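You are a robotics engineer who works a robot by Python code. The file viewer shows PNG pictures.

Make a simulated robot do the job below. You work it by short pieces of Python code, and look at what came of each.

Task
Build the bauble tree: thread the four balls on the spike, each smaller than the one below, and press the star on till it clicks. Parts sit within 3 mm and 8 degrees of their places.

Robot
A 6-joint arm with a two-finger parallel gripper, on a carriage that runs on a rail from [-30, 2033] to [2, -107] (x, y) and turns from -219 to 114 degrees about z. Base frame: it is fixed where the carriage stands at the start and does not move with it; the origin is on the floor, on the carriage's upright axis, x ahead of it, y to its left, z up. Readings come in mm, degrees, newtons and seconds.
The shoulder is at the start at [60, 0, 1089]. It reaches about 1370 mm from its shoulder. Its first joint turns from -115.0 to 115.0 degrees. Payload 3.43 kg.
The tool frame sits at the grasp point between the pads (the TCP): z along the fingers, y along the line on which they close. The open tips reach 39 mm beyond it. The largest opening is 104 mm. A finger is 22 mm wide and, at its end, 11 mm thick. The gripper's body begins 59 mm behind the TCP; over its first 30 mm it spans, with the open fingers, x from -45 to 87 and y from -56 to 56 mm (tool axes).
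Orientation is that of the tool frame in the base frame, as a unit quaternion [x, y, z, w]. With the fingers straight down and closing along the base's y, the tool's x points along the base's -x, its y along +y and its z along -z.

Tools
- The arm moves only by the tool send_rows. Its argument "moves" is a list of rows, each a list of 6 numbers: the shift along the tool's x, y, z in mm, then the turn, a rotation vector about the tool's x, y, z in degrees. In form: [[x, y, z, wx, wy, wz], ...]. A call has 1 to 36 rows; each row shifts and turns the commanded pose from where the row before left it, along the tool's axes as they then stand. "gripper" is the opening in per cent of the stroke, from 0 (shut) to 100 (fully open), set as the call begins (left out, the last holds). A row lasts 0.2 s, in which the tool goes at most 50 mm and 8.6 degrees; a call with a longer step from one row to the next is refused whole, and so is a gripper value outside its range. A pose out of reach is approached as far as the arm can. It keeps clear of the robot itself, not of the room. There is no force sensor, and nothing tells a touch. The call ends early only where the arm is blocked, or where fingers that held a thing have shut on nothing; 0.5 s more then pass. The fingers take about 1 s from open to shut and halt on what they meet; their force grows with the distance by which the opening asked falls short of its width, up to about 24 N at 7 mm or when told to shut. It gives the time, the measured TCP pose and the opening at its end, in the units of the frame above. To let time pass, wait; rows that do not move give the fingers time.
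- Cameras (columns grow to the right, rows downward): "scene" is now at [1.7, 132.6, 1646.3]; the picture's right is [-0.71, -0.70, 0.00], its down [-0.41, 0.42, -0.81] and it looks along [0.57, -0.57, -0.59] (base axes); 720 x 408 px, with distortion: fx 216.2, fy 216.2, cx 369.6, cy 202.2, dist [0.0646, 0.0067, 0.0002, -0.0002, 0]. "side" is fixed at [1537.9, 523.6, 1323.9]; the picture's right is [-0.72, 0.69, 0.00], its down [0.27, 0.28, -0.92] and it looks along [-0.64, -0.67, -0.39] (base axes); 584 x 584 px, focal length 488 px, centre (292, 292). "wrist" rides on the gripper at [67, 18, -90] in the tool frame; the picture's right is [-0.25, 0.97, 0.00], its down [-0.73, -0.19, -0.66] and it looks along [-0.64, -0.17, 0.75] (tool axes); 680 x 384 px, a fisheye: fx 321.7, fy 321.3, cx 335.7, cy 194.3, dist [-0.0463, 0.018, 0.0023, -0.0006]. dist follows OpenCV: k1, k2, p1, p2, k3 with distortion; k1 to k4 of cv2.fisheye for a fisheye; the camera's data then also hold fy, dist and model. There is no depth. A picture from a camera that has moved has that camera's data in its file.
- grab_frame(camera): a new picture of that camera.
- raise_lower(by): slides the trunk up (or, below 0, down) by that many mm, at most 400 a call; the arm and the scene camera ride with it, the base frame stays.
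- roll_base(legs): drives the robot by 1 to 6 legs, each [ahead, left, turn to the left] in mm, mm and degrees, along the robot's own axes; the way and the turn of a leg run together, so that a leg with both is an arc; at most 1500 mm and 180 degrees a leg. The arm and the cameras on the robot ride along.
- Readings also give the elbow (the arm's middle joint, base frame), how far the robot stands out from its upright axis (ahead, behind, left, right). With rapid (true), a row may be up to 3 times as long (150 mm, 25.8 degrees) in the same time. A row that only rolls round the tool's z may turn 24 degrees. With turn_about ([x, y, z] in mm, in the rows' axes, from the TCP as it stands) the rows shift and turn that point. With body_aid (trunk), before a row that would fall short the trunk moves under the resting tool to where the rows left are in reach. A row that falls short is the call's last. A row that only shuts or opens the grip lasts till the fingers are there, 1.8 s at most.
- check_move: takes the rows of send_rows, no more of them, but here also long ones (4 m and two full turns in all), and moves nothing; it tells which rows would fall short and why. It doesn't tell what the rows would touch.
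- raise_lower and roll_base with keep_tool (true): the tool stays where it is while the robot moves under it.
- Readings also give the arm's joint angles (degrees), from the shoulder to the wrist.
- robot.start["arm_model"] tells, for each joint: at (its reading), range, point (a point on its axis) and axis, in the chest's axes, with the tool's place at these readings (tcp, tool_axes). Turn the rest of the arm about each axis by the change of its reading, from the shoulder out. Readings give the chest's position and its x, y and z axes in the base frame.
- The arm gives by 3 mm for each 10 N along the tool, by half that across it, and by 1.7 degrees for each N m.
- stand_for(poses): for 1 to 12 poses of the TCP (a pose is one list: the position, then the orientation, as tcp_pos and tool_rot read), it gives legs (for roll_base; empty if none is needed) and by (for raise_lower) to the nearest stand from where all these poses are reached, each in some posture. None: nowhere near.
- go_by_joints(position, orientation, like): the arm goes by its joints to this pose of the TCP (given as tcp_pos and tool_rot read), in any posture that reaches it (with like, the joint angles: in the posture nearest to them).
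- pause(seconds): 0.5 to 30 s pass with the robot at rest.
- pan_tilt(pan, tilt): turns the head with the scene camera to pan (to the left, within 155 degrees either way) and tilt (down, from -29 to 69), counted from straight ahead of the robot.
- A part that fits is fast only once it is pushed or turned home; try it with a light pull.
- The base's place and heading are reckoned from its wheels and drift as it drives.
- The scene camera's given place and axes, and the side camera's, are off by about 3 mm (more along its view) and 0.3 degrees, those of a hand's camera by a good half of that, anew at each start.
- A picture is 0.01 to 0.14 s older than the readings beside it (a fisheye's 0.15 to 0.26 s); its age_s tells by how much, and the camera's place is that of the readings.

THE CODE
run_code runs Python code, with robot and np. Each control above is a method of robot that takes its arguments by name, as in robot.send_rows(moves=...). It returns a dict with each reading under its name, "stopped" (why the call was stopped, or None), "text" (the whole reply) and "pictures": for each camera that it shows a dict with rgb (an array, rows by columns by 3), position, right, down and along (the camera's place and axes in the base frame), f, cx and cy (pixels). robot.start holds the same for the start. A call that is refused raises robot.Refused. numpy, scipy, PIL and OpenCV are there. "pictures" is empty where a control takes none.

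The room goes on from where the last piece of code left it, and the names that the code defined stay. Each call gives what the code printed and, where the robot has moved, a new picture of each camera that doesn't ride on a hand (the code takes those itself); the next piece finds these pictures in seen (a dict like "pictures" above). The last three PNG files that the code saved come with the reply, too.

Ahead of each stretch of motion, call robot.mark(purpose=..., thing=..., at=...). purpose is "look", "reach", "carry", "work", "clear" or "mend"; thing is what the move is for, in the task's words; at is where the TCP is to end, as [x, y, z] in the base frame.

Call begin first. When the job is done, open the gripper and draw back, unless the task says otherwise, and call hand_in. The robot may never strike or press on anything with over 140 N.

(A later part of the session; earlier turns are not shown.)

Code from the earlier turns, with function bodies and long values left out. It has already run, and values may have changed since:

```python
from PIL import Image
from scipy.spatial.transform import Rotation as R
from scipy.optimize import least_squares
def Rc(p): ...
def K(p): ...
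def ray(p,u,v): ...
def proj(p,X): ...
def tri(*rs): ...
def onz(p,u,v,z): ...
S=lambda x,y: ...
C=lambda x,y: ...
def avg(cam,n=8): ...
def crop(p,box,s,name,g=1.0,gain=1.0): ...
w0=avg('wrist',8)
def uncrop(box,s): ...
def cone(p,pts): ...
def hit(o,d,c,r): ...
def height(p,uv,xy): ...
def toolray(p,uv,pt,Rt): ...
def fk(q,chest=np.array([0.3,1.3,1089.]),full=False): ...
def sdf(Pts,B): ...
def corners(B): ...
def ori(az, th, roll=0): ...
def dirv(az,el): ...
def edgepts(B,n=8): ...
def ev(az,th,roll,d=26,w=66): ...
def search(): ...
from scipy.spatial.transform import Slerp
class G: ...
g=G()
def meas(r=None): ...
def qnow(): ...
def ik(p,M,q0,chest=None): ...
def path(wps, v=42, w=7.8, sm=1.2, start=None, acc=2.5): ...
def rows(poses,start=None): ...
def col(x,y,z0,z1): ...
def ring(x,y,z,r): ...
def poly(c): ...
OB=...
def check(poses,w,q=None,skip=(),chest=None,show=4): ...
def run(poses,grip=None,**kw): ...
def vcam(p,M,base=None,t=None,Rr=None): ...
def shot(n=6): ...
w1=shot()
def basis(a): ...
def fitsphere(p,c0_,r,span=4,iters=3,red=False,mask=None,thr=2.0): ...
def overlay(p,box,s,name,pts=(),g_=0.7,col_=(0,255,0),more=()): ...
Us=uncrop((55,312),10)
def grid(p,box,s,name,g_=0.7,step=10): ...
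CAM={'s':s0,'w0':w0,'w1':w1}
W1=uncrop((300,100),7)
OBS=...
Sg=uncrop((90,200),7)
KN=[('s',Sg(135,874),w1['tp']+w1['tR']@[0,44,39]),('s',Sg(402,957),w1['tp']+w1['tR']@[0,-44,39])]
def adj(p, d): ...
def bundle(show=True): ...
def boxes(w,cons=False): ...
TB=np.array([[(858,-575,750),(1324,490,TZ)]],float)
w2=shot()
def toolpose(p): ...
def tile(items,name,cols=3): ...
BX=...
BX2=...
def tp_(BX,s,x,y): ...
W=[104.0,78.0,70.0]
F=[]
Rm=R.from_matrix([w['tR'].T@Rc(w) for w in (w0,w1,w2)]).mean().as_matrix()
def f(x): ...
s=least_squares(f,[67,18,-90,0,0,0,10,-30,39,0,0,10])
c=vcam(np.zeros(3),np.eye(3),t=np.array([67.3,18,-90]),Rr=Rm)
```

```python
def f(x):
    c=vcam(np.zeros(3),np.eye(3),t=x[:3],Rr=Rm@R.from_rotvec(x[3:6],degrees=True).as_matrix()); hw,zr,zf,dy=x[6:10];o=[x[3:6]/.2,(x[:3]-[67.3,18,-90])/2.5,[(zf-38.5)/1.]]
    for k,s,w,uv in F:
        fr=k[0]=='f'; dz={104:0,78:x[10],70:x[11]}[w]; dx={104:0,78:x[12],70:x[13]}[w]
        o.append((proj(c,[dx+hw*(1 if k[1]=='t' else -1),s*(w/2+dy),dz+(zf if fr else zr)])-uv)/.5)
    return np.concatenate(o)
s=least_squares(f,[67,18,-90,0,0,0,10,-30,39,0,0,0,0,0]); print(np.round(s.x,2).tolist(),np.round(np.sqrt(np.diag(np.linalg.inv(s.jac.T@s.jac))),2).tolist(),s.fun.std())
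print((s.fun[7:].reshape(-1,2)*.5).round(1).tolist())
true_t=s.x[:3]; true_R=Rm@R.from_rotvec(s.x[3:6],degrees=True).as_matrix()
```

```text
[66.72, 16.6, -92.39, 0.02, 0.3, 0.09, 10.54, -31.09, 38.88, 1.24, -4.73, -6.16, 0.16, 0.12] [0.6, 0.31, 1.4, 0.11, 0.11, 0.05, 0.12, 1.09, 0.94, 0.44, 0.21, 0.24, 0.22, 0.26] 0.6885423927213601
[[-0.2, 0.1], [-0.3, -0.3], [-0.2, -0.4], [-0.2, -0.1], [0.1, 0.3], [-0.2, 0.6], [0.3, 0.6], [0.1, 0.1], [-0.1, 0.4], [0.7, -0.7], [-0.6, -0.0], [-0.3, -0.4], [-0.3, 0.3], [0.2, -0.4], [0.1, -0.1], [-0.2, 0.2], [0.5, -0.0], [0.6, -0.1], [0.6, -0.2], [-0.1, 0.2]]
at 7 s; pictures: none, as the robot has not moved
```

```python
cam_t=np.array([67.3,18.0,-90.0]); cam_R=Rm
def tipz(w): return 39-0.182*(104-w)
def boxes(w,cons=False):
    h=w/2;B=[];dz=tipz(w)-39
    for s in(1,-1):
        for z0,z1,t in[(10+dz,39+dz,11.5),(-59,10+dz,16)]:
            B.append(((-11,min(s*h,s*(h+t)),z0),(11,max(s*h,s*(h+t)),z1)))
    B+=[((-21,-57,-116),(21,57,-59)),((-45,-22,-105),(-20,22,-59)),((25,-8,-128),(90,42,-74)),((-38,-38,-180),(38,38,-115)),((-52,-52,-265),(52,52,-172))]
    return np.array(B,float)
cam0=vcam(np.zeros(3),np.eye(3))
SPH={}   # name -> {cam: angular radius}
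def bundle(show=True):
    names=list(OBS);X0=np.array([tri(*[ray(CAM[c],*uv) for c,uv in OBS[n].items()])[0] for n in names]); wn=[c for c in CAM if c!='s']; nw=len(wn); sn=list(SPH); k0=12+6*nw; k1=k0+4+len(sn)
    def cams(x): return {c:(adj(CAM[c],x[:6]) if c=='s' else adj(CAM[c],x[6:12]+x[12+6*wn.index(c):18+6*wn.index(c)])) for c in CAM}
    def f(x):
        cs=cams(x);X=x[k1:].reshape(-1,3);o=[x[:6]/[3,3,5,.3,.3,.3],x[6:12]/[1.8,1.8,2.5,.18,.18,.18],(x[12:k0].reshape(-1,6)/[.5,.5,.5,.08,.08,.08]).ravel()]
        for c in cs:
            ii=[i for i,n in enumerate(names) if c in OBS[n]]
            if ii:o.append(((proj(cs[c],X[ii]).reshape(-1,2)-[OBS[names[i]][c] for i in ii])/.5).ravel())
        for c,uv,Xk in KN:o.append((proj(cs[c],Xk)-uv)/.7)
        hw,zr,zf,dy=x[k0:k0+4]; c=adj(cam0,x[6:12]); o.append([(zf-38.7)/.6])
        o.append(((proj(c,[[hw*(1 if k[1]=='t' else -1),s*(w/2+dy),tipz(w)-39+(zf if k[0]=='f' else zr)] for k,s,w,uv in F])-[a[3] for a in F])/.5).ravel())
        for j,n in enumerate(sn):
            for c,ang in SPH[n].items(): o.append([(x[k0+4+j]/np.linalg.norm(X[names.index(n)]-cs[c]['position'])-np.sin(ang))*321/.4])
        return np.concatenate(o)
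    s=least_squares(f,np.r_[np.zeros(k0),10.5,-31,39,1,[25]*len(sn),X0.ravel()],loss='soft_l1',f_scale=2);x=s.x
    sd=np.sqrt(np.diag(np.linalg.inv(s.jac.T@s.jac)))
    g.ds,g.dw=x[:6],x[6:12];g.X=dict(zip(names,x[k1:].reshape(-1,3)));g.cs=cams(x);g.rad=dict(zip(sn,x[k0+4:k1]));g.ct=adj(cam0,g.dw)
    print('side',np.round(x[:6],2).tolist(),'wrist',np.round(x[6:12],2).tolist(),'+-',np.round(sd[6:12],2).tolist(),'rms',np.sqrt(np.mean(s.fun**2)).round(2),'in tool',g.ct['position'],'pads',x[k0:k0+4],g.rad)
    print('per-view',{c:np.round(x[12+6*i:18+6*i],2).tolist() for i,c in enumerate(wn)})
    if show:
        for n in (names if show is True else show):print(n,g.X[n],{c:np.round(proj(g.cs[c],g.X[n])-uv,1).tolist() for c,uv in OBS[n].items()})
    print([proj(g.cs[c],Xk)-uv for c,uv,Xk in KN])
KN=[]
for w,Uc,pts in [(w1,Sg,[(135,874),(402,957)]),(w2,uncrop((60,280),6),[(195,650),(385,743)])]:
    a,b=toolpose(w)
    for sg,q in zip((1,-1),pts): KN.append(('s',Uc(*q),a+b@[0,sg*(w['w']/2+5.5),tipz(w['w'])]))
CAM['w2']=w2; W2=uncrop((240,70),6); W2b=uncrop((0,160),5)
OBS['big'].update(w1=tuple(w1['ball'][0]),w2=tuple(w2['ball'][0])); SPH['big']={'w1':w1['ball'][1],'w2':w2['ball'][1]}
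OBS['shoulder']['w2']=W2(297,478); OBS['wickroot']={'s':Us(691,507),'w1':W1(274,316),'w2':W2(214,365)}
OBS['teal']['w2']=W2b(82,301);OBS['orange']['w2']=W2b(166,456);OBS['yellow']['w2']=W2b(313,555);OBS['purple']['w2']=W2b(258,1018)
OBS['boardc']={'s':Us(250,705),'w2':(604.5,190)}
bundle(['big','shoulder','wickroot','cup','boardc','tip','foot','corner','startop','yellow','purple'])
```

```text
side [-3.77, 0.76, -2.04, -0.09, -0.02, -0.04] wrist [-0.93, 2.11, -1.11, -0.03, 0.18, 0.09] +- [0.16, 0.44, 0.76, 0.09, 0.07, 0.05] rms 0.66 in tool [ 66.7  16.9 -92.2] pads [ 10.5 -30.9  39.1   1.3] {'big': np.float64(28.628929345444806)}
per-view {'w0': [0.31, -0.12, 0.24, 0.04, 0.05, 0.04], 'w1': [-0.46, 0.16, -0.15, -0.07, -0.0, -0.31], 'w2': [0.59, -0.14, -0.01, 0.01, -0.09, 0.05]}
big [1306.4 -194.1  806.1] {'s': [0.3, 0.1], 'w1': [-0.0, -0.1], 'w2': [0.1, -0.0]}
shoulder [1252.7 -199.1  880.1] {'s': [0.3, 0.0], 'w1': [-0.0, 0.2], 'w2': [0.0, -0.1]}
wickroot [1253.5 -198.1  888. ] {'s': [0.2, -0.1], 'w1': [-0.3, -0.3], 'w2': [0.2, 0.1]}
cup [1183.1 -149.8  818.3] {'s': [0.0, -0.0], 'w1': [0.0, -0.0]}
boardc [1285.5 -352.3  789.5] {'s': [-0.5, -0.4], 'w2': [-0.2, 0.1]}
tip [ 904.4 -381.2  991.5] {'s': [-0.0, -0.2], 'w0': [0.1, -0.1]}
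foot [ 904.1 -379.8  791.8] {'s': [0.1, 0.2], 'w0': [-0.2, 0.1]}
corner [ 860.4 -573.7  778.3] {'s': [0.0, 0.1], 'w0': [-0.1, 0.1]}
startop [1258.9 -432.1  860.4] {'s': [0.4, 0.4], 'w1': [0.2, -0.1]}
yellow [1196.    57.   799.2] {'s': [0.3, -0.2], 'w1': [0.2, 0.1], 'w2': [0.0, -0.2]}
purple [1107.8   48.9  799.6] {'s': [0.0, -0.2], 'w0': [0.4, 0.2], 'w2': [0.2, 0.1]}
[array([0.5, 0.3]), array([ 0.3, -0.3]), array([-0. ,  0.4]), array([-1. ,  0.3])]
at 7 s; pictures: none, as the robot has not moved
```

```python
TZ=777.5; TB[0,1,2]=TZ; cB=g.X['big']; rB=28.6; cand=np.array([1253.0,-198.8])
a,ang,sd=cone(g.cs['w2'],[W2(*q) for q in [(78,520),(508,430),(340,287),(240,675)]]); print('candle r~',np.linalg.norm(g.X['shoulder']-g.cs['w2']['position'])*np.sin(ang),[np.linalg.norm(onz(g.cs['w2'],*W2(*q),880.1)[:2]-cand).round(1) for q in [(78,520),(508,430),(340,287),(240,675)]])
for q in [(300,592),(500,583),(700,557),(900,519),(1100,468)]:
    o,d=ray(g.ct,q[0]/2-.25,q[1]/2-.25); print(o+d*(-59-o[2])/d[2])
print('cup r',[np.linalg.norm(onz(g.cs['w1'],u/2,v/2,818.3)[:2]-g.X['cup'][:2]).round(1) for u,v in [(523,545),(562,509),(597,540)]])
OB.update(candle=(col(*cand,TZ,880),11),wick=(col(*cand,877,896),1),cup=(ring(1183.1,-149.8,818.3,14.5),0),spike=(col(904.3,-380.6,792,992),2),stand=(ring(904.3,-380.6,792,53),0))
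for k in('S1','R2','S3','star','tray','board','stick'): OB[k]=(OB[k][0]+[-3,1,2],OB[k][1])
for th in (19,21):
 for xb in (0,-3):
  for az in (14,16,17,18):
    M=ori(az,th,180);p=cB-M@[xb,0,24]
    print(th,xb,az,[{k:float(round(sdf((OB[k][0]-p)@M,boxes(w)).min()-OB[k][1],1)) for k in ks} for w,ks in [(70,('candle','cup','tray','S1')),(56,('candle',))]])
```

```text
candle r~ 9.584890499689532 [np.float64(11.0), np.float64(10.2), np.float64(10.7), np.float64(10.4)]
[ 18.3 -42.8 -59. ]
[ 17.8 -13.8 -59. ]
[ 18.1   7.  -59. ]
[ 18.3  25.7 -59. ]
[ 18.3  47.  -59. ]
cup r [np.float64(16.1), np.float64(13.6), np.float64(15.3)]
19 0 14 [{'candle': 7.6, 'cup': 2.5, 'tray': 15.8, 'S1': 44.6}, {'candle': 7.6}]
19 0 16 [{'candle': 8.0, 'cup': 5.5, 'tray': 15.8, 'S1': 36.7}, {'candle': 6.8}]
19 0 17 [{'candle': 8.1, 'cup': 7.2, 'tray': 15.8, 'S1': 32.9}, {'candle': 5.9}]
19 0 18 [{'candle': 8.3, 'cup': 8.9, 'tray': 15.8, 'S1': 29.1}, {'candle': 5.0}]
19 -3 14 [{'candle': 6.8, 'cup': 4.8, 'tray': 18.6, 'S1': 45.7}, {'candle': 6.8}]
19 -3 16 [{'candle': 7.2, 'cup': 6.8, 'tray': 18.6, 'S1': 38.1}, {'candle': 6.8}]
19 -3 17 [{'candle': 7.3, 'cup': 8.1, 'tray': 18.6, 'S1': 34.3}, {'candle': 5.9}]
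19 -3 18 [{'candle': 7.5, 'cup': 9.6, 'tray': 18.6, 'S1': 30.7}, {'candle': 5.0}]
21 0 14 [{'candle': 6.1, 'cup': 5.2, 'tray': 22.8, 'S1': 48.1}, {'candle': 6.1}]
21 0 16 [{'candle': 6.5, 'cup': 7.1, 'tray': 22.8, 'S1': 40.9}, {'candle': 6.5}]
21 0 17 [{'candle': 6.6, 'cup': 8.4, 'tray': 22.8, 'S1': 37.5}, {'candle': 5.9}]
21 0 18 [{'candle': 6.8, 'cup': 9.7, 'tray': 22.8, 'S1': 34.1}, {'candle': 5.0}]
21 -3 14 [{'candle': 4.9, 'cup': 7.8, 'tray': 25.6, 'S1': 49.6}, {'candle': 4.9}]
21 -3 16 [{'candle': 5.2, 'cup': 9.2, 'tray': 25.6, 'S1': 42.6}, {'candle': 5.2}]
21 -3 17 [{'candle': 5.4, 'cup': 10.2, 'tray': 25.6, 'S1': 39.3}, {'candle': 5.4}]
21 -3 18 [{'candle': 5.6, 'cup': 11.3, 'tray': 25.6, 'S1': 36.0}, {'candle': 5.0}]
at 7 s; pictures: none, as the robot has not moved
```

```python
def tool_from(c):
    M=Rc(c)@Rc(g.ct).T; return c['position']-M@g.ct['position'],M
def intool(w):
    c=dict(w); c.update({k:g.ct[k] for k in('position','right','down','along')}); return c
def ball_in_tool(w,guess,r,span=5,**kw):
    c=intool(w); a,ang,n,pp=fitsphere(c,np.array(guess,float),r,span=span,**kw); return c['position']+a*r/np.sin(ang),n,pp
g.cp,g.cR=tool_from(g.cs['w2']); print(g.cp)
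M1=ori(16,21,180); pG=cB-M1@[-1,0,24]
pl=path([(pG,M1)],v=12); check(pl,70)
robot.mark(purpose='reach',thing='largest ball',at=[float(x) for x in pG])
run(pl)
w3=shot(); s3p=avg('side',6); print(toolpose(w3)[0]-g.cp)
b,n,pp=ball_in_tool(w3,[-1,0,24],rB); print(b,n)
overlay(w3,(0,0,680,384),2,'a.png',pp)
crop(s3p,(60,280,240,450),6,'b.png',0.7)
```

```text
[1262.2 -204.2  850.8]
0 [1263.2 -204.   849.2] [ 13.9  75.2  58.9 124.7  30.9  39.9] 
4 [1281.2 -200.9  821.9] [ 14.   79.2  52.7 120.6  32.2  43.4] 
6 [1285.3 -200.1  815.7] [ 14.   80.1  51.2 119.6  32.4  44.4] 
n 7 max joint step 1.8 {'candle': (6, 6, 'hand'), 'cup': (8, 6, 'hand'), 'stick': (57, 5, 'arm'), 'tray': (24, 6, 'arm'), 'S1': (41, 6, 'hand'), 'wick': (16, 6, 'hand'), 'table': (16, 6)}
stopped None t 9.0 tcp [1286.4 -199.5  814.2] err [ 1.1  0.6 -1.5] [-0.29, 0.01, -0.17] width 69.9 q [ 13.8  80.2  51.1 120.   32.1  43.8] chest [0.4, 1.3, 1089.0]
[0.9 0.9 0.3]
[ 1.   1.  20.9] 115
at 9 s; pictures: scene, side, a.png, b.png
```

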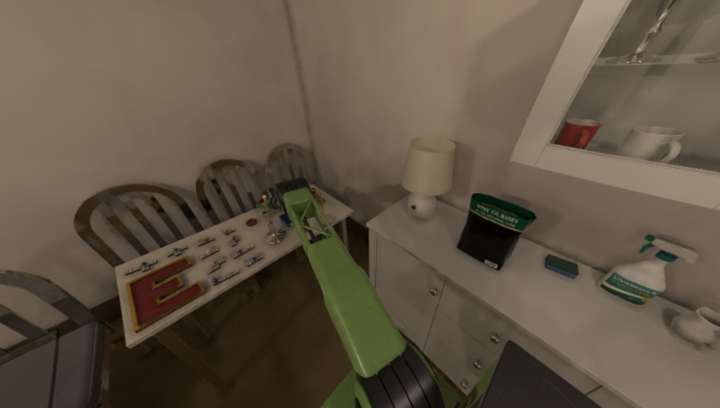

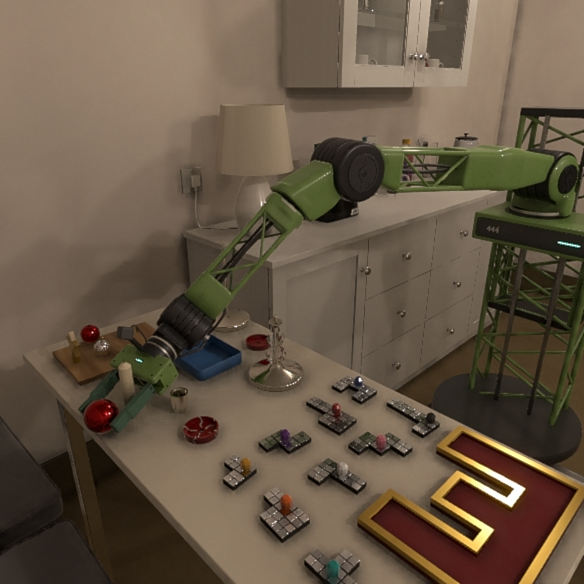

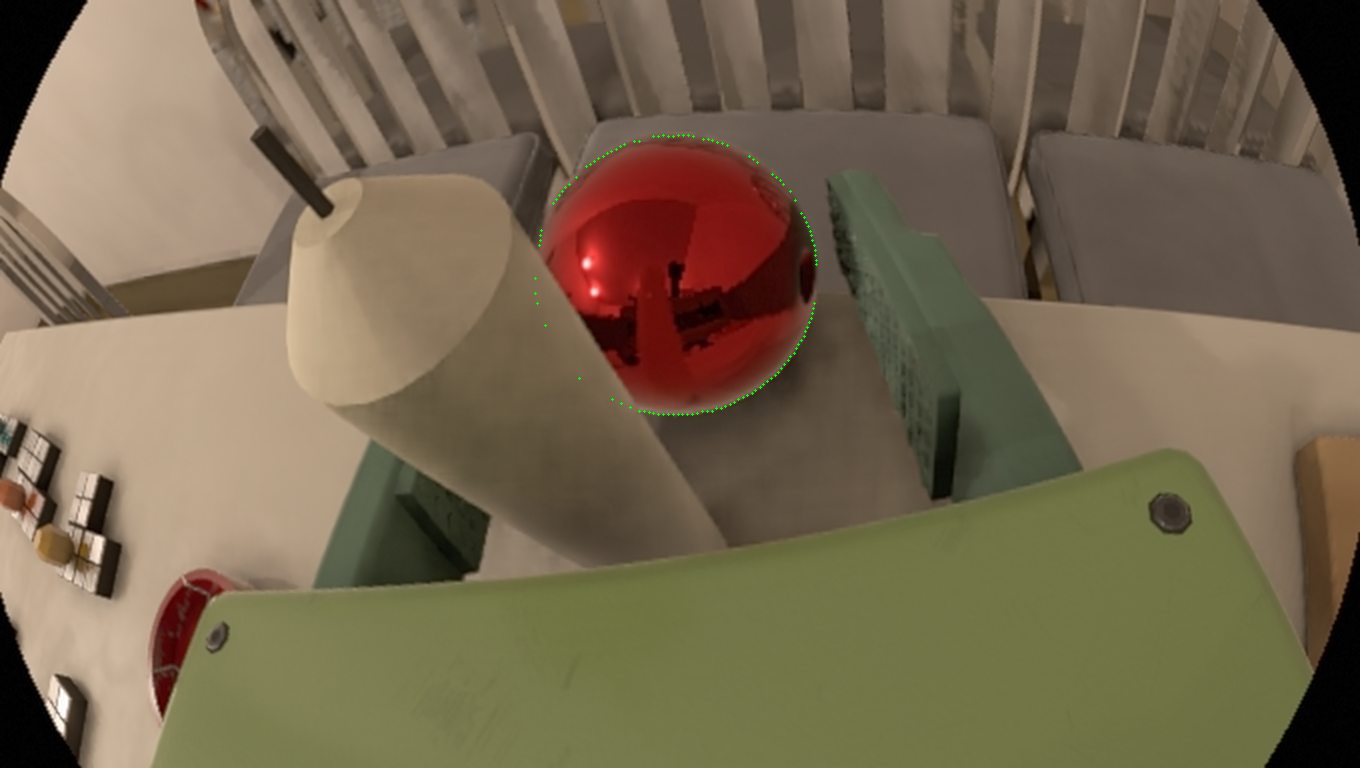

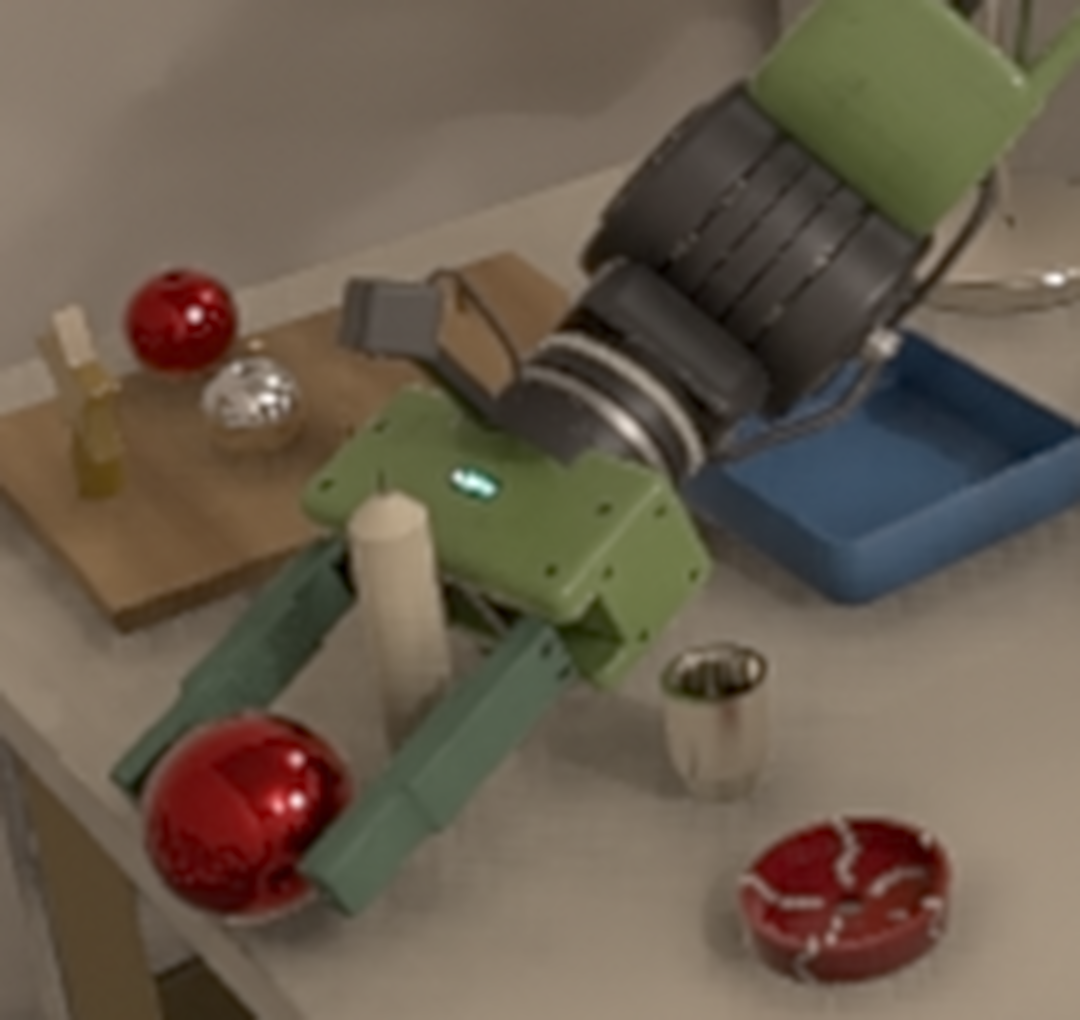

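```python
run([(g.cp,g.cR)],grip=51)
w4=shot()
b,n,pp=ball_in_tool(w4,[0,0,22],rB); print(b,n)
overlay(w4,(0,0,680,384),2,'a.png',pp)
o,d=ray(g.ct,807/2,276/2); h=hit(o,d,b,rB)-b; print('u1',np.round(h/rB,2).tolist())
# candle in the tool frame, from the wick's root
o,d=ray(adj(w4,g.dw),327/2,211/2); print('wick root',o+d*(888-o[2])/d[2])
spot=np.array([997,-445,TZ+28.4]); O1=ori(105,90,180); O2=ori(15,90,180); bt=np.array([0,0,22.])
def at(c,M,b=None): return (np.array(c,float)-M@(bt if b is None else b),M)
cN=g.cp+M1@bt; side=-dirv(16,0)*4+dirv(106,0)*3
Mm=Slerp([0,1],R.from_matrix([M1,O1]))
lift=[at(cN+side+[0,0,15],M1),at(cN+side+[0,0,135],M1)]
carry=[at([1150,-320,950],Mm(.5).as_matrix()),at([1005,-438,895],Mm(.97).as_matrix()),at(spot+[0,0,40],O1),at(spot+[0,0,10],O1)]
pl=path(lift+carry,v=32,sm=1.0)
q=check(pl,56,show=2)
q=check(path([at(spot,O2)],start=at(spot,O1),w=20),70,q)
T1=ori(15,25,180)
q=check(path([at(spot+[0,0,90],O2),at([960,-420,1040],ori(20,55,180)),at([904,-381,1040],T1)],start=at(spot,O2)),56,q,show=1)
q=check(path([at([904,-381,820],T1)],start=at([904,-381,1040],T1)),56,q)
```

```text
stopped None t 9.5 tcp [1286.3 -199.4  814.1] err [ 1.   0.7 -1.6] [-0.29, 0.01, -0.17] width 56.6 q [ 13.8  80.3  51.1 120.   32.1  43.9] chest [0.3, 1.3, 1089.0]
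[ 1.5  0.3 20.4] 96
u1 [0.02, 0.91, -0.42]
wick root [1254.8 -195.8  888. ]
0 [1284.  -199.7  821.8] [ 13.9  79.6  51.9 119.8  32.5  44.2] 
2 [1280.6 -198.4  870. ] [ 13.9  75.9  54.9 118.9  32.2  45.2] 
4 [1279.9 -199.   932. ] [ 14.   71.9  56.7 115.2  31.2  49.2] 
6 [1251.8 -225.   954.1] [16.3 69.1 58.  96.8 33.6 56.9] 
8 [1211.8 -262.   958.9] [19.2 67.4 57.8 75.1 38.8 63.1] 
10 [1171.8 -299.1  963.7] [21.5 66.2 56.6 56.9 45.  65.7] 
12 [1131.6 -335.2  963.8] [23.1 65.3 55.5 41.9 51.  64.6] 
14 [1090.7 -368.7  949.2] [24.2 64.9 55.8 29.1 54.8 60.5] 
16 [1049.8 -402.   933.9] [24.9 64.3 57.7 16.7 56.2 55.5] 
18 [1010.6 -433.8  915.9] [25.4 63.7 61.   4.7 55.  50.9] 
20 [ 997.6 -444.5  863. ] [25.5 66.  62.5  0.2 51.5 49.6] 
22 [ 997.  -445.   837.9] [25.5 67.4 62.5  0.  50.1 49.5] 
n 23 max joint step 11.6 {'candle': (7, 0, 'hand'), 'cup': (11, 0, 'hand'), 'stick': (59, 0, 'arm'), 'spike': (42, 22, 'hand'), 'stand': (33, 22, 'hand'), 'tray': (30, 0, 'arm'), 'S1': (45, 0, 'hand'), 'board': (32, 22, 'hand'), 'wick': (19, 0, 'hand'), 'table': (23, 0)}
0 [ 997.  -445.   827.9] [25.5 68.  62.4  0.  49.6 52.8] 
4 [ 997.  -445.   827.9] [ 25.5  68.   62.4   0.   49.7 110.9] 
7 [ 997.  -445.   827.9] [ 25.5  68.   62.4   0.   49.6 139.5] 
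n 8 max joint step 16.4 {'spike': (38, 0, 'hand'), 'stand': (13, 3, 'hand'), 'S1': (43, 0, 'hand'), 'board': (21, 0, 'hand'), 'table': (18, 0)}
0 [ 997.  -445.   835.6] [ 25.5  67.5  62.5   0.   50.  139.5] 
1 [ 997.  -445.   858.8] [ 25.5  66.2  62.6   0.   51.2 139.5] 
2 [ 996.3 -444.7  894.8] [ 25.5  64.   63.1   0.4  52.6 139.1] 
3 [ 991.8 -442.8  928.8] [ 26.   61.1  65.9   3.3  50.4 136.4] 
4 [ 982.9 -439.   958.2] [ 27.   57.5  71.1  10.2  44.7 129.7] 
5 [ 973.  -434.8  986.7] [ 28.2  54.2  76.2  19.9  39.3 120.1] 
6 [ 963.1 -430.6 1015. ] [ 29.4  51.3  80.7  31.9  35.7 108. ] 
7 [ 952.8 -426.1 1041. ] [30.6 48.8 84.9 46.  33.7 93.9] 
8 [ 940.4 -419.5 1054.4] [31.6 47.  89.7 62.6 32.9 77.8] 
9 [ 925.8 -410.9 1054.9] [32.5 46.1 95.1 81.1 33.9 59.9] 
10 [ 910.9 -401.9 1052.9] [ 33.4  45.7 100.1  97.5  38.   44.1] 
11 [ 896.7 -393.4 1050.9] [ 34.   45.8 104.5 109.2  44.1  32.7] 
12 [ 887.7 -388.  1049.7] [ 34.4  46.  107.1 114.9  48.8  27.2] 
13 [ 884.7 -386.2 1049.3] [ 34.5  46.2 107.9 116.6  50.4  25.5] 
n 14 max joint step 18.6 {'spike': (36, 10, 'hand'), 'stand': (29, 0, 'hand'), 'board': (49, 0, 'hand'), 'table': (28, 0)}
0 [ 884.7 -386.2 1041.3] [ 34.5  46.7 108.  117.   50.7  24.8] 
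4 [ 884.7 -386.2  899.3] [ 34.5  57.4 107.3 123.5  55.7  14.1] 
7 [ 884.7 -386.2  829.3] [ 34.5  62.9 105.6 125.5  57.9  10.3] 
n 8 max joint step 3.1 {'spike': (26, 1, 'hand'), 'stand': (20, 7, 'hand'), 'sideboard': (41, 7, 'arm'), 'table': (29, 7)}
at 10 s; pictures: scene, side, a.png
```

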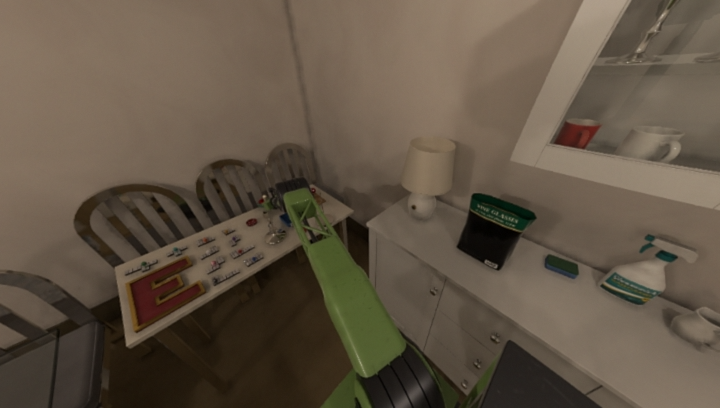

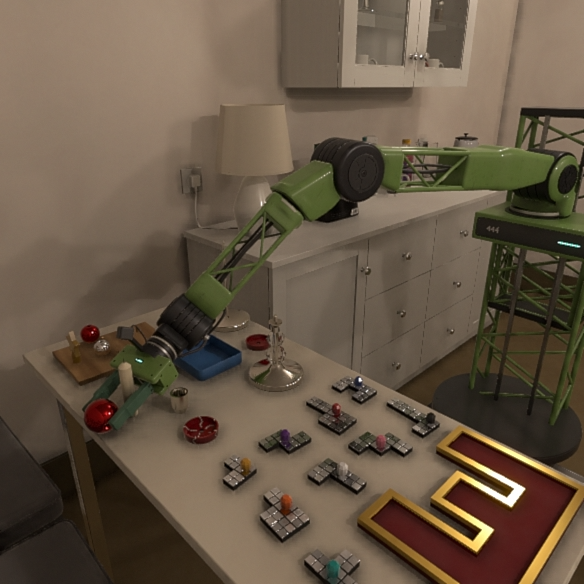

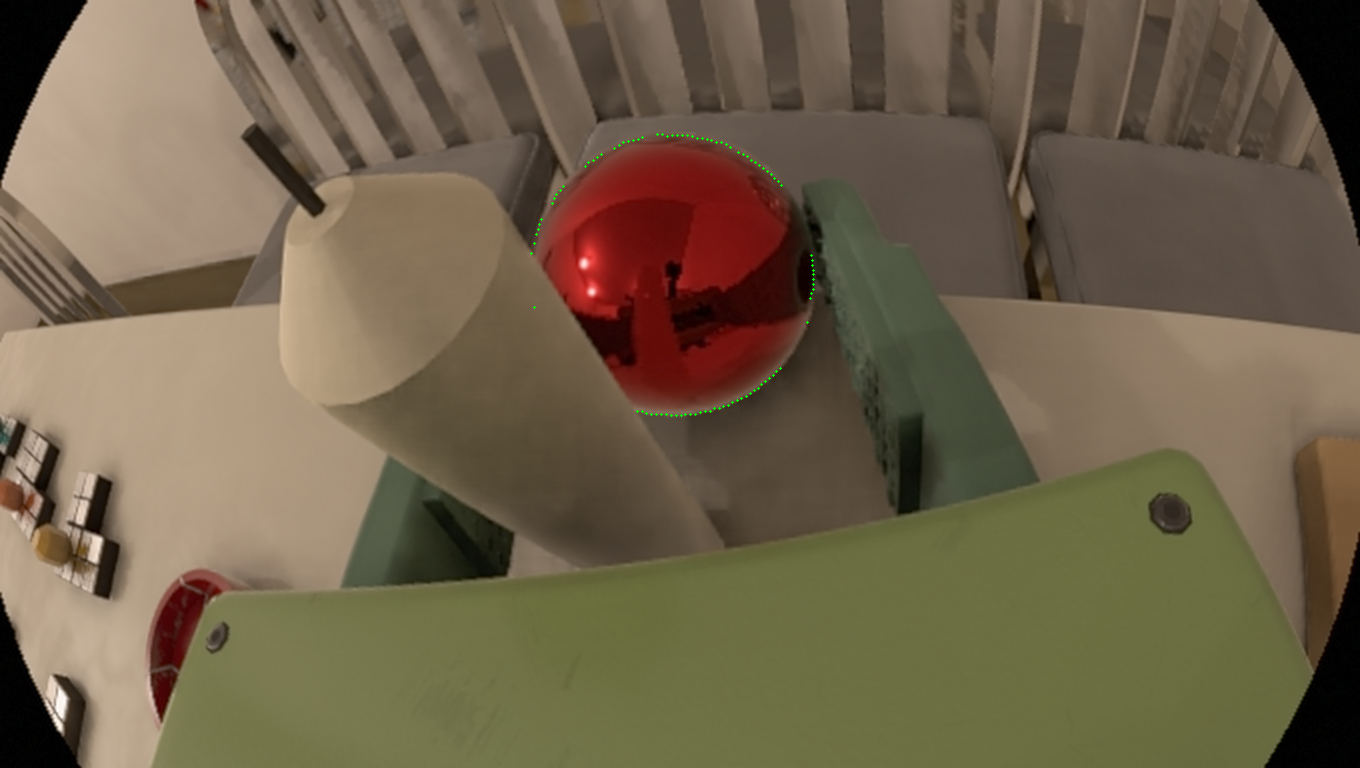

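```python
bt=np.array([0.7,0.2,21.5]); cN=g.cp+M1@bt
lift=[at(cN+side+[0,0,15],M1),at(cN+side+[0,0,140],M1)]
carry=[at([1150,-320,950],Mm(.5).as_matrix()),at([1005,-438,895],Mm(.97).as_matrix()),at(spot+[0,0,40],O1),at(spot+[0,0,9],O1)]
pl=path(lift+carry,v=28,sm=1.0,acc=4)
print(len(pl),robot.check_move(moves=rows(pl))['text'])
robot.mark(purpose='carry',thing='largest ball (to a free spot, to grip it anew with its hole free)',at=[float(x) for x in at(spot,O1)[0]])
run(pl)
w5=shot(); s5p=avg('side',8); print(toolpose(w5)[0]-g.cp)
b,n,pp=ball_in_tool(w5,bt,rB); print(b,n)
overlay(w5,(0,0,680,384),2,'a.png',pp)
crop(s5p,(60,230,300,450),5,'b.png',0.7)
```

```text
26 would fall short: row 13, 14, 15, 16, 17, 18, 19 (row 13: the arm would meet the robot's body; short by 11.0 mm and 3.0 degrees; no clear posture reaches the last pose from here; it does with the tool turned by [-29.0, -8.0, 0.0] degrees about the base axes; with body_aid the robot looks for a place from which the rows are in reach)
stopped None t 12.6 tcp [1176.3 -297.2  961.7] err [179.3 148.5 125.3] [40.82, -23.21, -47.89] width 56.6 q [21.2 66.5 56.2 57.4 44.7 66.1] chest [0.3, 1.3, 1088.9]
[179.3 150.2 125.6]
[ 2.2  0.3 20.5] 127
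at 13 s; pictures: scene, side, a.png, b.png
```

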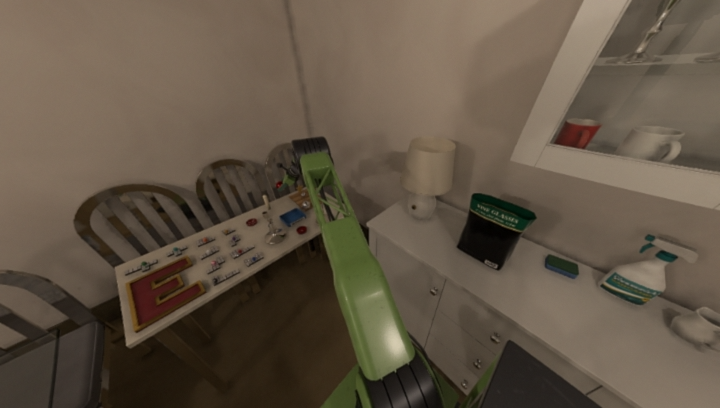

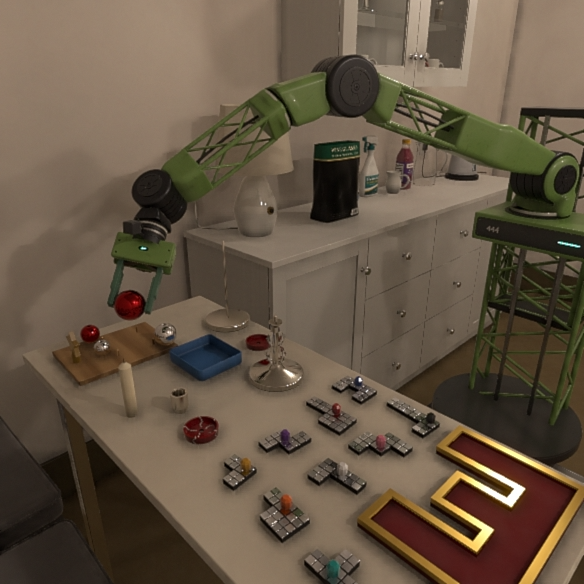

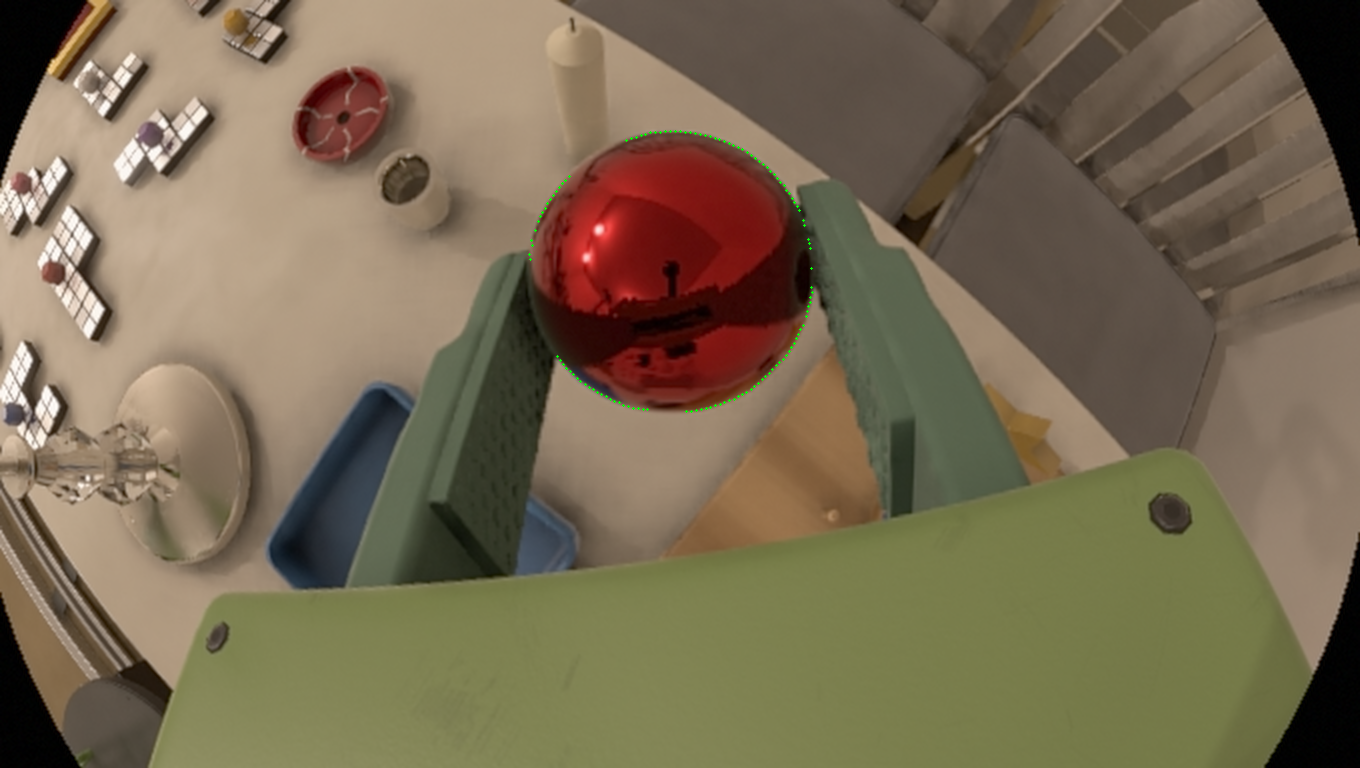

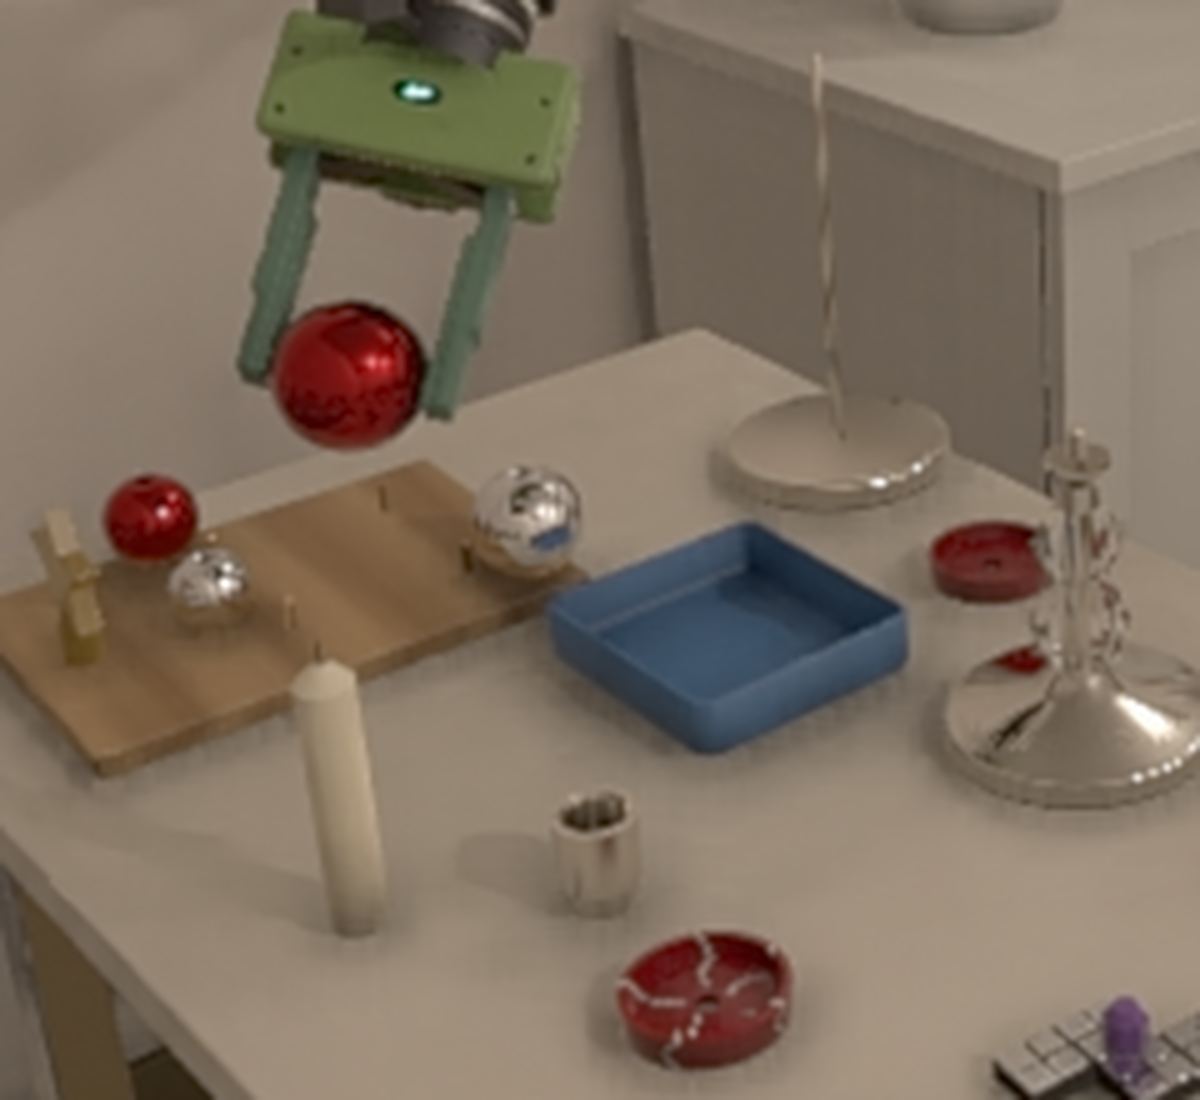

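```python
print(g.r['text'])
g.cp,g.cR=toolpose(w5); q0=qnow(); ch=np.array(g.r['chest position'])
def probe(q):
    qs=np.linspace(q0,q,5)[1:]; return robot.check_move(moves=rows([fk(x,ch) for x in qs],start=fk(q0,ch)))['text'][:170]
for j,dv in [(0,4),(0,15),(4,10),(4,30),(3,-20),(3,-57),(5,30),(5,-30),(1,-15),(2,20)]:
    q=q0.copy();q[j]+=dv;print(j,dv,probe(q))
```

```text
clock: 12.6
tcp_pos: [1176.3, -297.2, 961.7]
tool_rot: [0.82, 0.421, 0.383, -0.053]
width: 56.6
joint angles: [21.2, 66.5, 0.0, 56.2, 57.4, 44.7, 66.1]
elbow: [669.1, -236.1, 1320.1]
out of reach, approached as far as the arm can: row 13 (row 13: the arm would meet the robot's body; short by 11.0 mm and 3.0 degrees)
joints allow a turn about the tool's z of: [100.0, -230.0]
trunk travel left (down, up): [-704.0, 286.0]
robot x, y, heading: [-1.6, -0.0, 0.0]
stands out: [1226.0, 308.0, 2265.0, 453.0]
chest position: [0.3, 1.3, 1088.9]
chest axes: [[1.0, 0.0002, -0.0001], [-0.0002, 1.0, 0.0], [0.0001, 0.0, 1.0]]
head pan, tilt: [-45.2, 36.1]
0 4 would fall short: row 1, 2, 3, 4 (row 1: the arm would meet the robot's body; short by 20.0 mm and 1.0 degrees; no clear posture reaches the last pose from here; it does 
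0 15 would fall short: row 1, 2, 3, 4 (row 1: the arm would meet the robot's body; short by 76.0 mm and 4.0 degrees; no clear posture reaches the last pose from here; with bod
4 10 would fall short: row 1, 2, 3 (row 1: the arm would meet the robot's body; short by 6.0 mm and 2.0 degrees; no clear posture reaches the last pose from here; it does with
4 30 would fall short: row 1, 2, 3 (row 1: the arm would meet the robot's body; short by 26.0 mm and 7.0 degrees; no clear posture reaches the last pose from here; it does wit
3 -20 would fall short: row 1, 2, 3 (row 1: the arm would meet the robot's body; short by 11.0 mm and 4.0 degrees; no clear posture reaches the last pose from here; it does wit
3 -57 would fall short: row 1, 2, 3, 4 (row 1: the arm would meet the robot's body; short by 37.0 mm and 14.0 degrees; no clear posture reaches the last pose from here; it does
5 30 would fall short: row 2, 3 (row 2: the arm would meet the robot's body; short by 0.0 mm and 7.0 degrees; no clear posture reaches the last pose from here; it does with th
5 -30 would fall short: row 2, 3 (row 2: the arm would meet the robot's body; short by 0.0 mm and 7.0 degrees; no clear posture reaches the last pose from here; it does with th
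1 -15 would fall short: row 1, 2, 4 (row 1: the arm would meet the robot's body; short by 63.0 mm and 3.0 degrees; no clear posture reaches the last pose from here; it does wit
2 20 would fall short: row 1, 2 (row 1: the arm would meet the robot's body; short by 36.0 mm and 4.0 degrees; another posture of the arm reaches the last pose; with body_aid
at 13 s; pictures: scene, side
```

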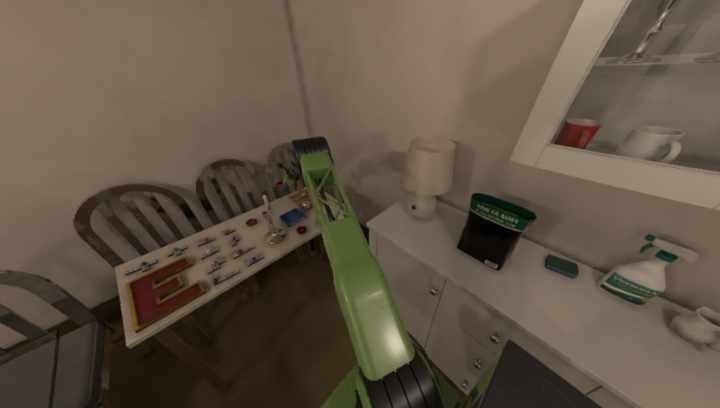

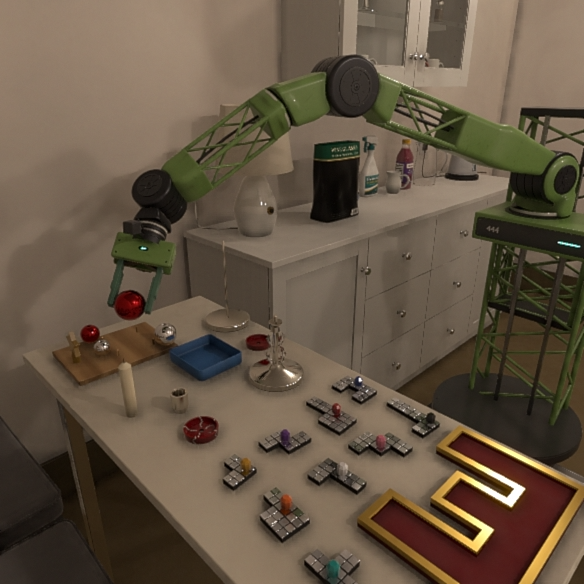

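```python
def probe2(qs):
    return robot.check_move(moves=rows([fk(x,ch) for x in qs],start=fk(q0,ch)))['text'][:260]
for rest in ([66.5,56.2,57.4,44.7,66.1],[46,105,60,45,60],[80,50,60,45,60]):
    qs=[np.r_[15,q0[1:]],np.r_[10,rest]]+[np.r_[j,rest] for j in (14,17,19,21,23,26,30,35,40,50)]
    print(probe2(qs))
    qs=[np.r_[15,q0[1:]],np.r_[10,rest]]+[np.r_[-j,rest] for j in (14,17,19,21,23,26,30,35,40,50)]
    print(probe2(qs))
pq=lambda p,M:[*map(float,p),*map(float,R.from_matrix(M).as_quat())]
print(robot.stand_for(poses=[pq(*at(spot,O1)),pq(*at(spot,O2)),pq(*at([904,-381,1040],T1)),pq(*at([904,-381,820],T1))])['text'])
crop(s5p,(440,90,584,470),3,'a.png',0.7)
```

```text
would fall short: row 7, 8, 9, 10, 11, 12 (row 7: the arm would meet the robot's body; short by 36.0 mm and 2.0 degrees; no clear posture reaches the last pose from here; with body_aid the robot looks for a place from which the rows are in reach)
would fall short: row 7, 8, 9, 10, 11, 12 (row 7: the arm would meet the robot's body; short by 36.0 mm and 2.0 degrees; no clear posture reaches the last pose from here; with body_aid the robot looks for a place from which the rows are in reach)
would fall short: row 7, 8, 9, 10, 11, 12 (row 7: the arm would meet the robot's body; short by 27.0 mm and 2.0 degrees; no clear posture reaches the last pose from here; with body_aid the robot looks for a place from which the rows are in reach)
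would fall short: row 7, 8, 9, 10, 11, 12 (row 7: the arm would meet the robot's body; short by 26.0 mm and 2.0 degrees; no clear posture reaches the last pose from here; with body_aid the robot looks for a place from which the rows are in reach)
would fall short: row 7, 8, 9, 10, 11, 12 (row 7: the arm would meet the robot's body; short by 39.0 mm and 2.0 degrees; no clear posture reaches the last pose from here; with body_aid the robot looks for a place from which the rows are in reach)
would fall short: row 7, 8, 9, 10, 11, 12 (row 7: the arm would meet the robot's body; short by 33.0 mm and 2.0 degrees; no clear posture reaches the last pose from here; with body_aid the robot looks for a place from which the rows are in reach)
legs: [[1.5, -103.0, 0.0], [0.0, 0.0, -15.0]]
by: 0.0
at 13 s; pictures: scene, side, a.png
```

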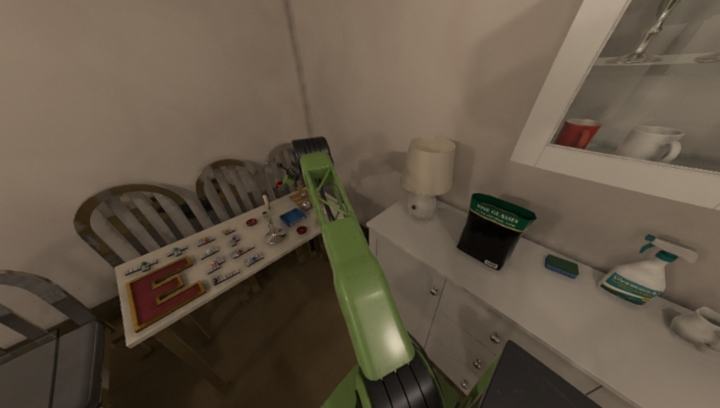

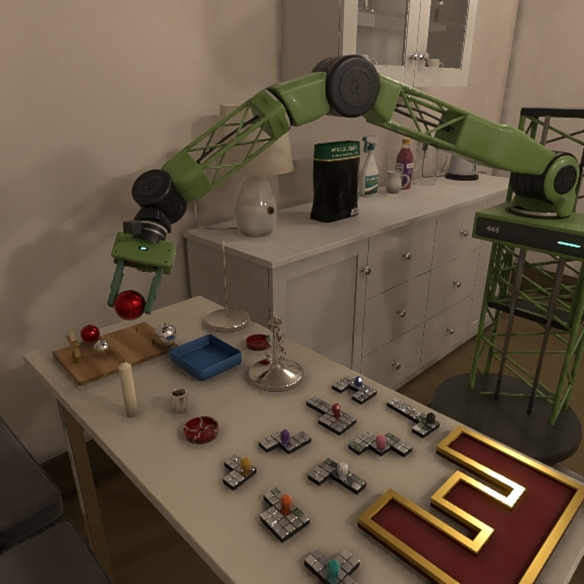

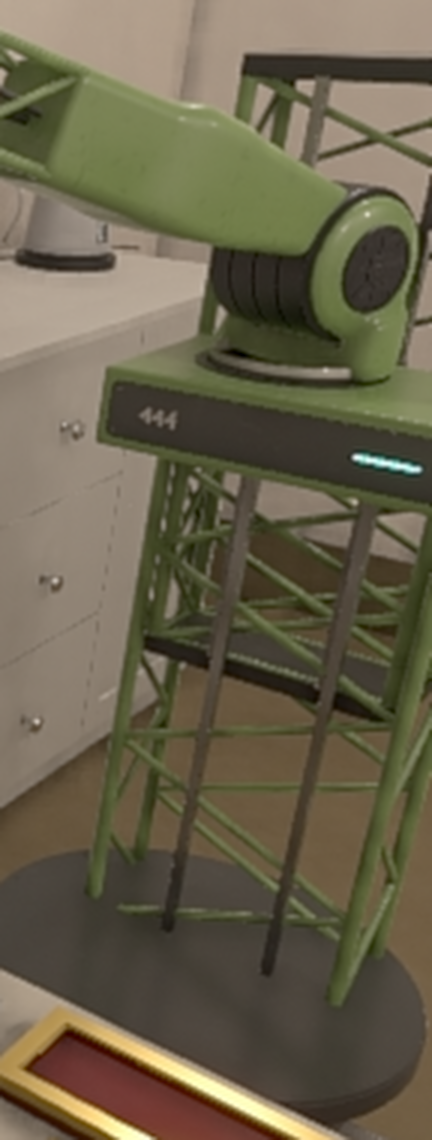

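```python
robot.mark(purpose='carry',thing='largest ball (carriage turns toward the spike)',at=[float(x) for x in at(spot,O1)[0]])
r=robot.roll_base(legs=[[0,0,-22]],keep_tool=True); g.r=r; print(r['text'])
w6=shot(); s6p=avg('side',8); print(toolpose(w6)[0],toolpose(w5)[0])
crop(w6,(0,0,680,384),2,'a.png',0.7)
```

```text
clock: 16.5
tcp_pos: [1174.3, -302.7, 961.9]
tool_rot: [0.822, 0.418, 0.383, -0.053]
width: 56.6
joint angles: [-1.9, 66.0, 0.0, 57.5, 58.4, 43.4, 65.9]
elbow: [664.8, -248.4, 1328.7]
trunk travel left (down, up): [-704.0, 286.0]
robot x, y, heading: [0.3, -0.3, -22.1]
stands out: [1249.0, 1012.0, 2135.0, 363.0]
chest position: [0.3, 1.3, 1088.9]
chest axes: [[0.9254, -0.3789, 0.0], [0.3789, 0.9254, 0.0], [0.0, 0.0, 1.0]]
head pan, tilt: [-45.2, 36.0]
[1175.  -302.8  961. ] [1176.3 -295.5  962. ]
at 16 s; pictures: scene, side, a.png
```

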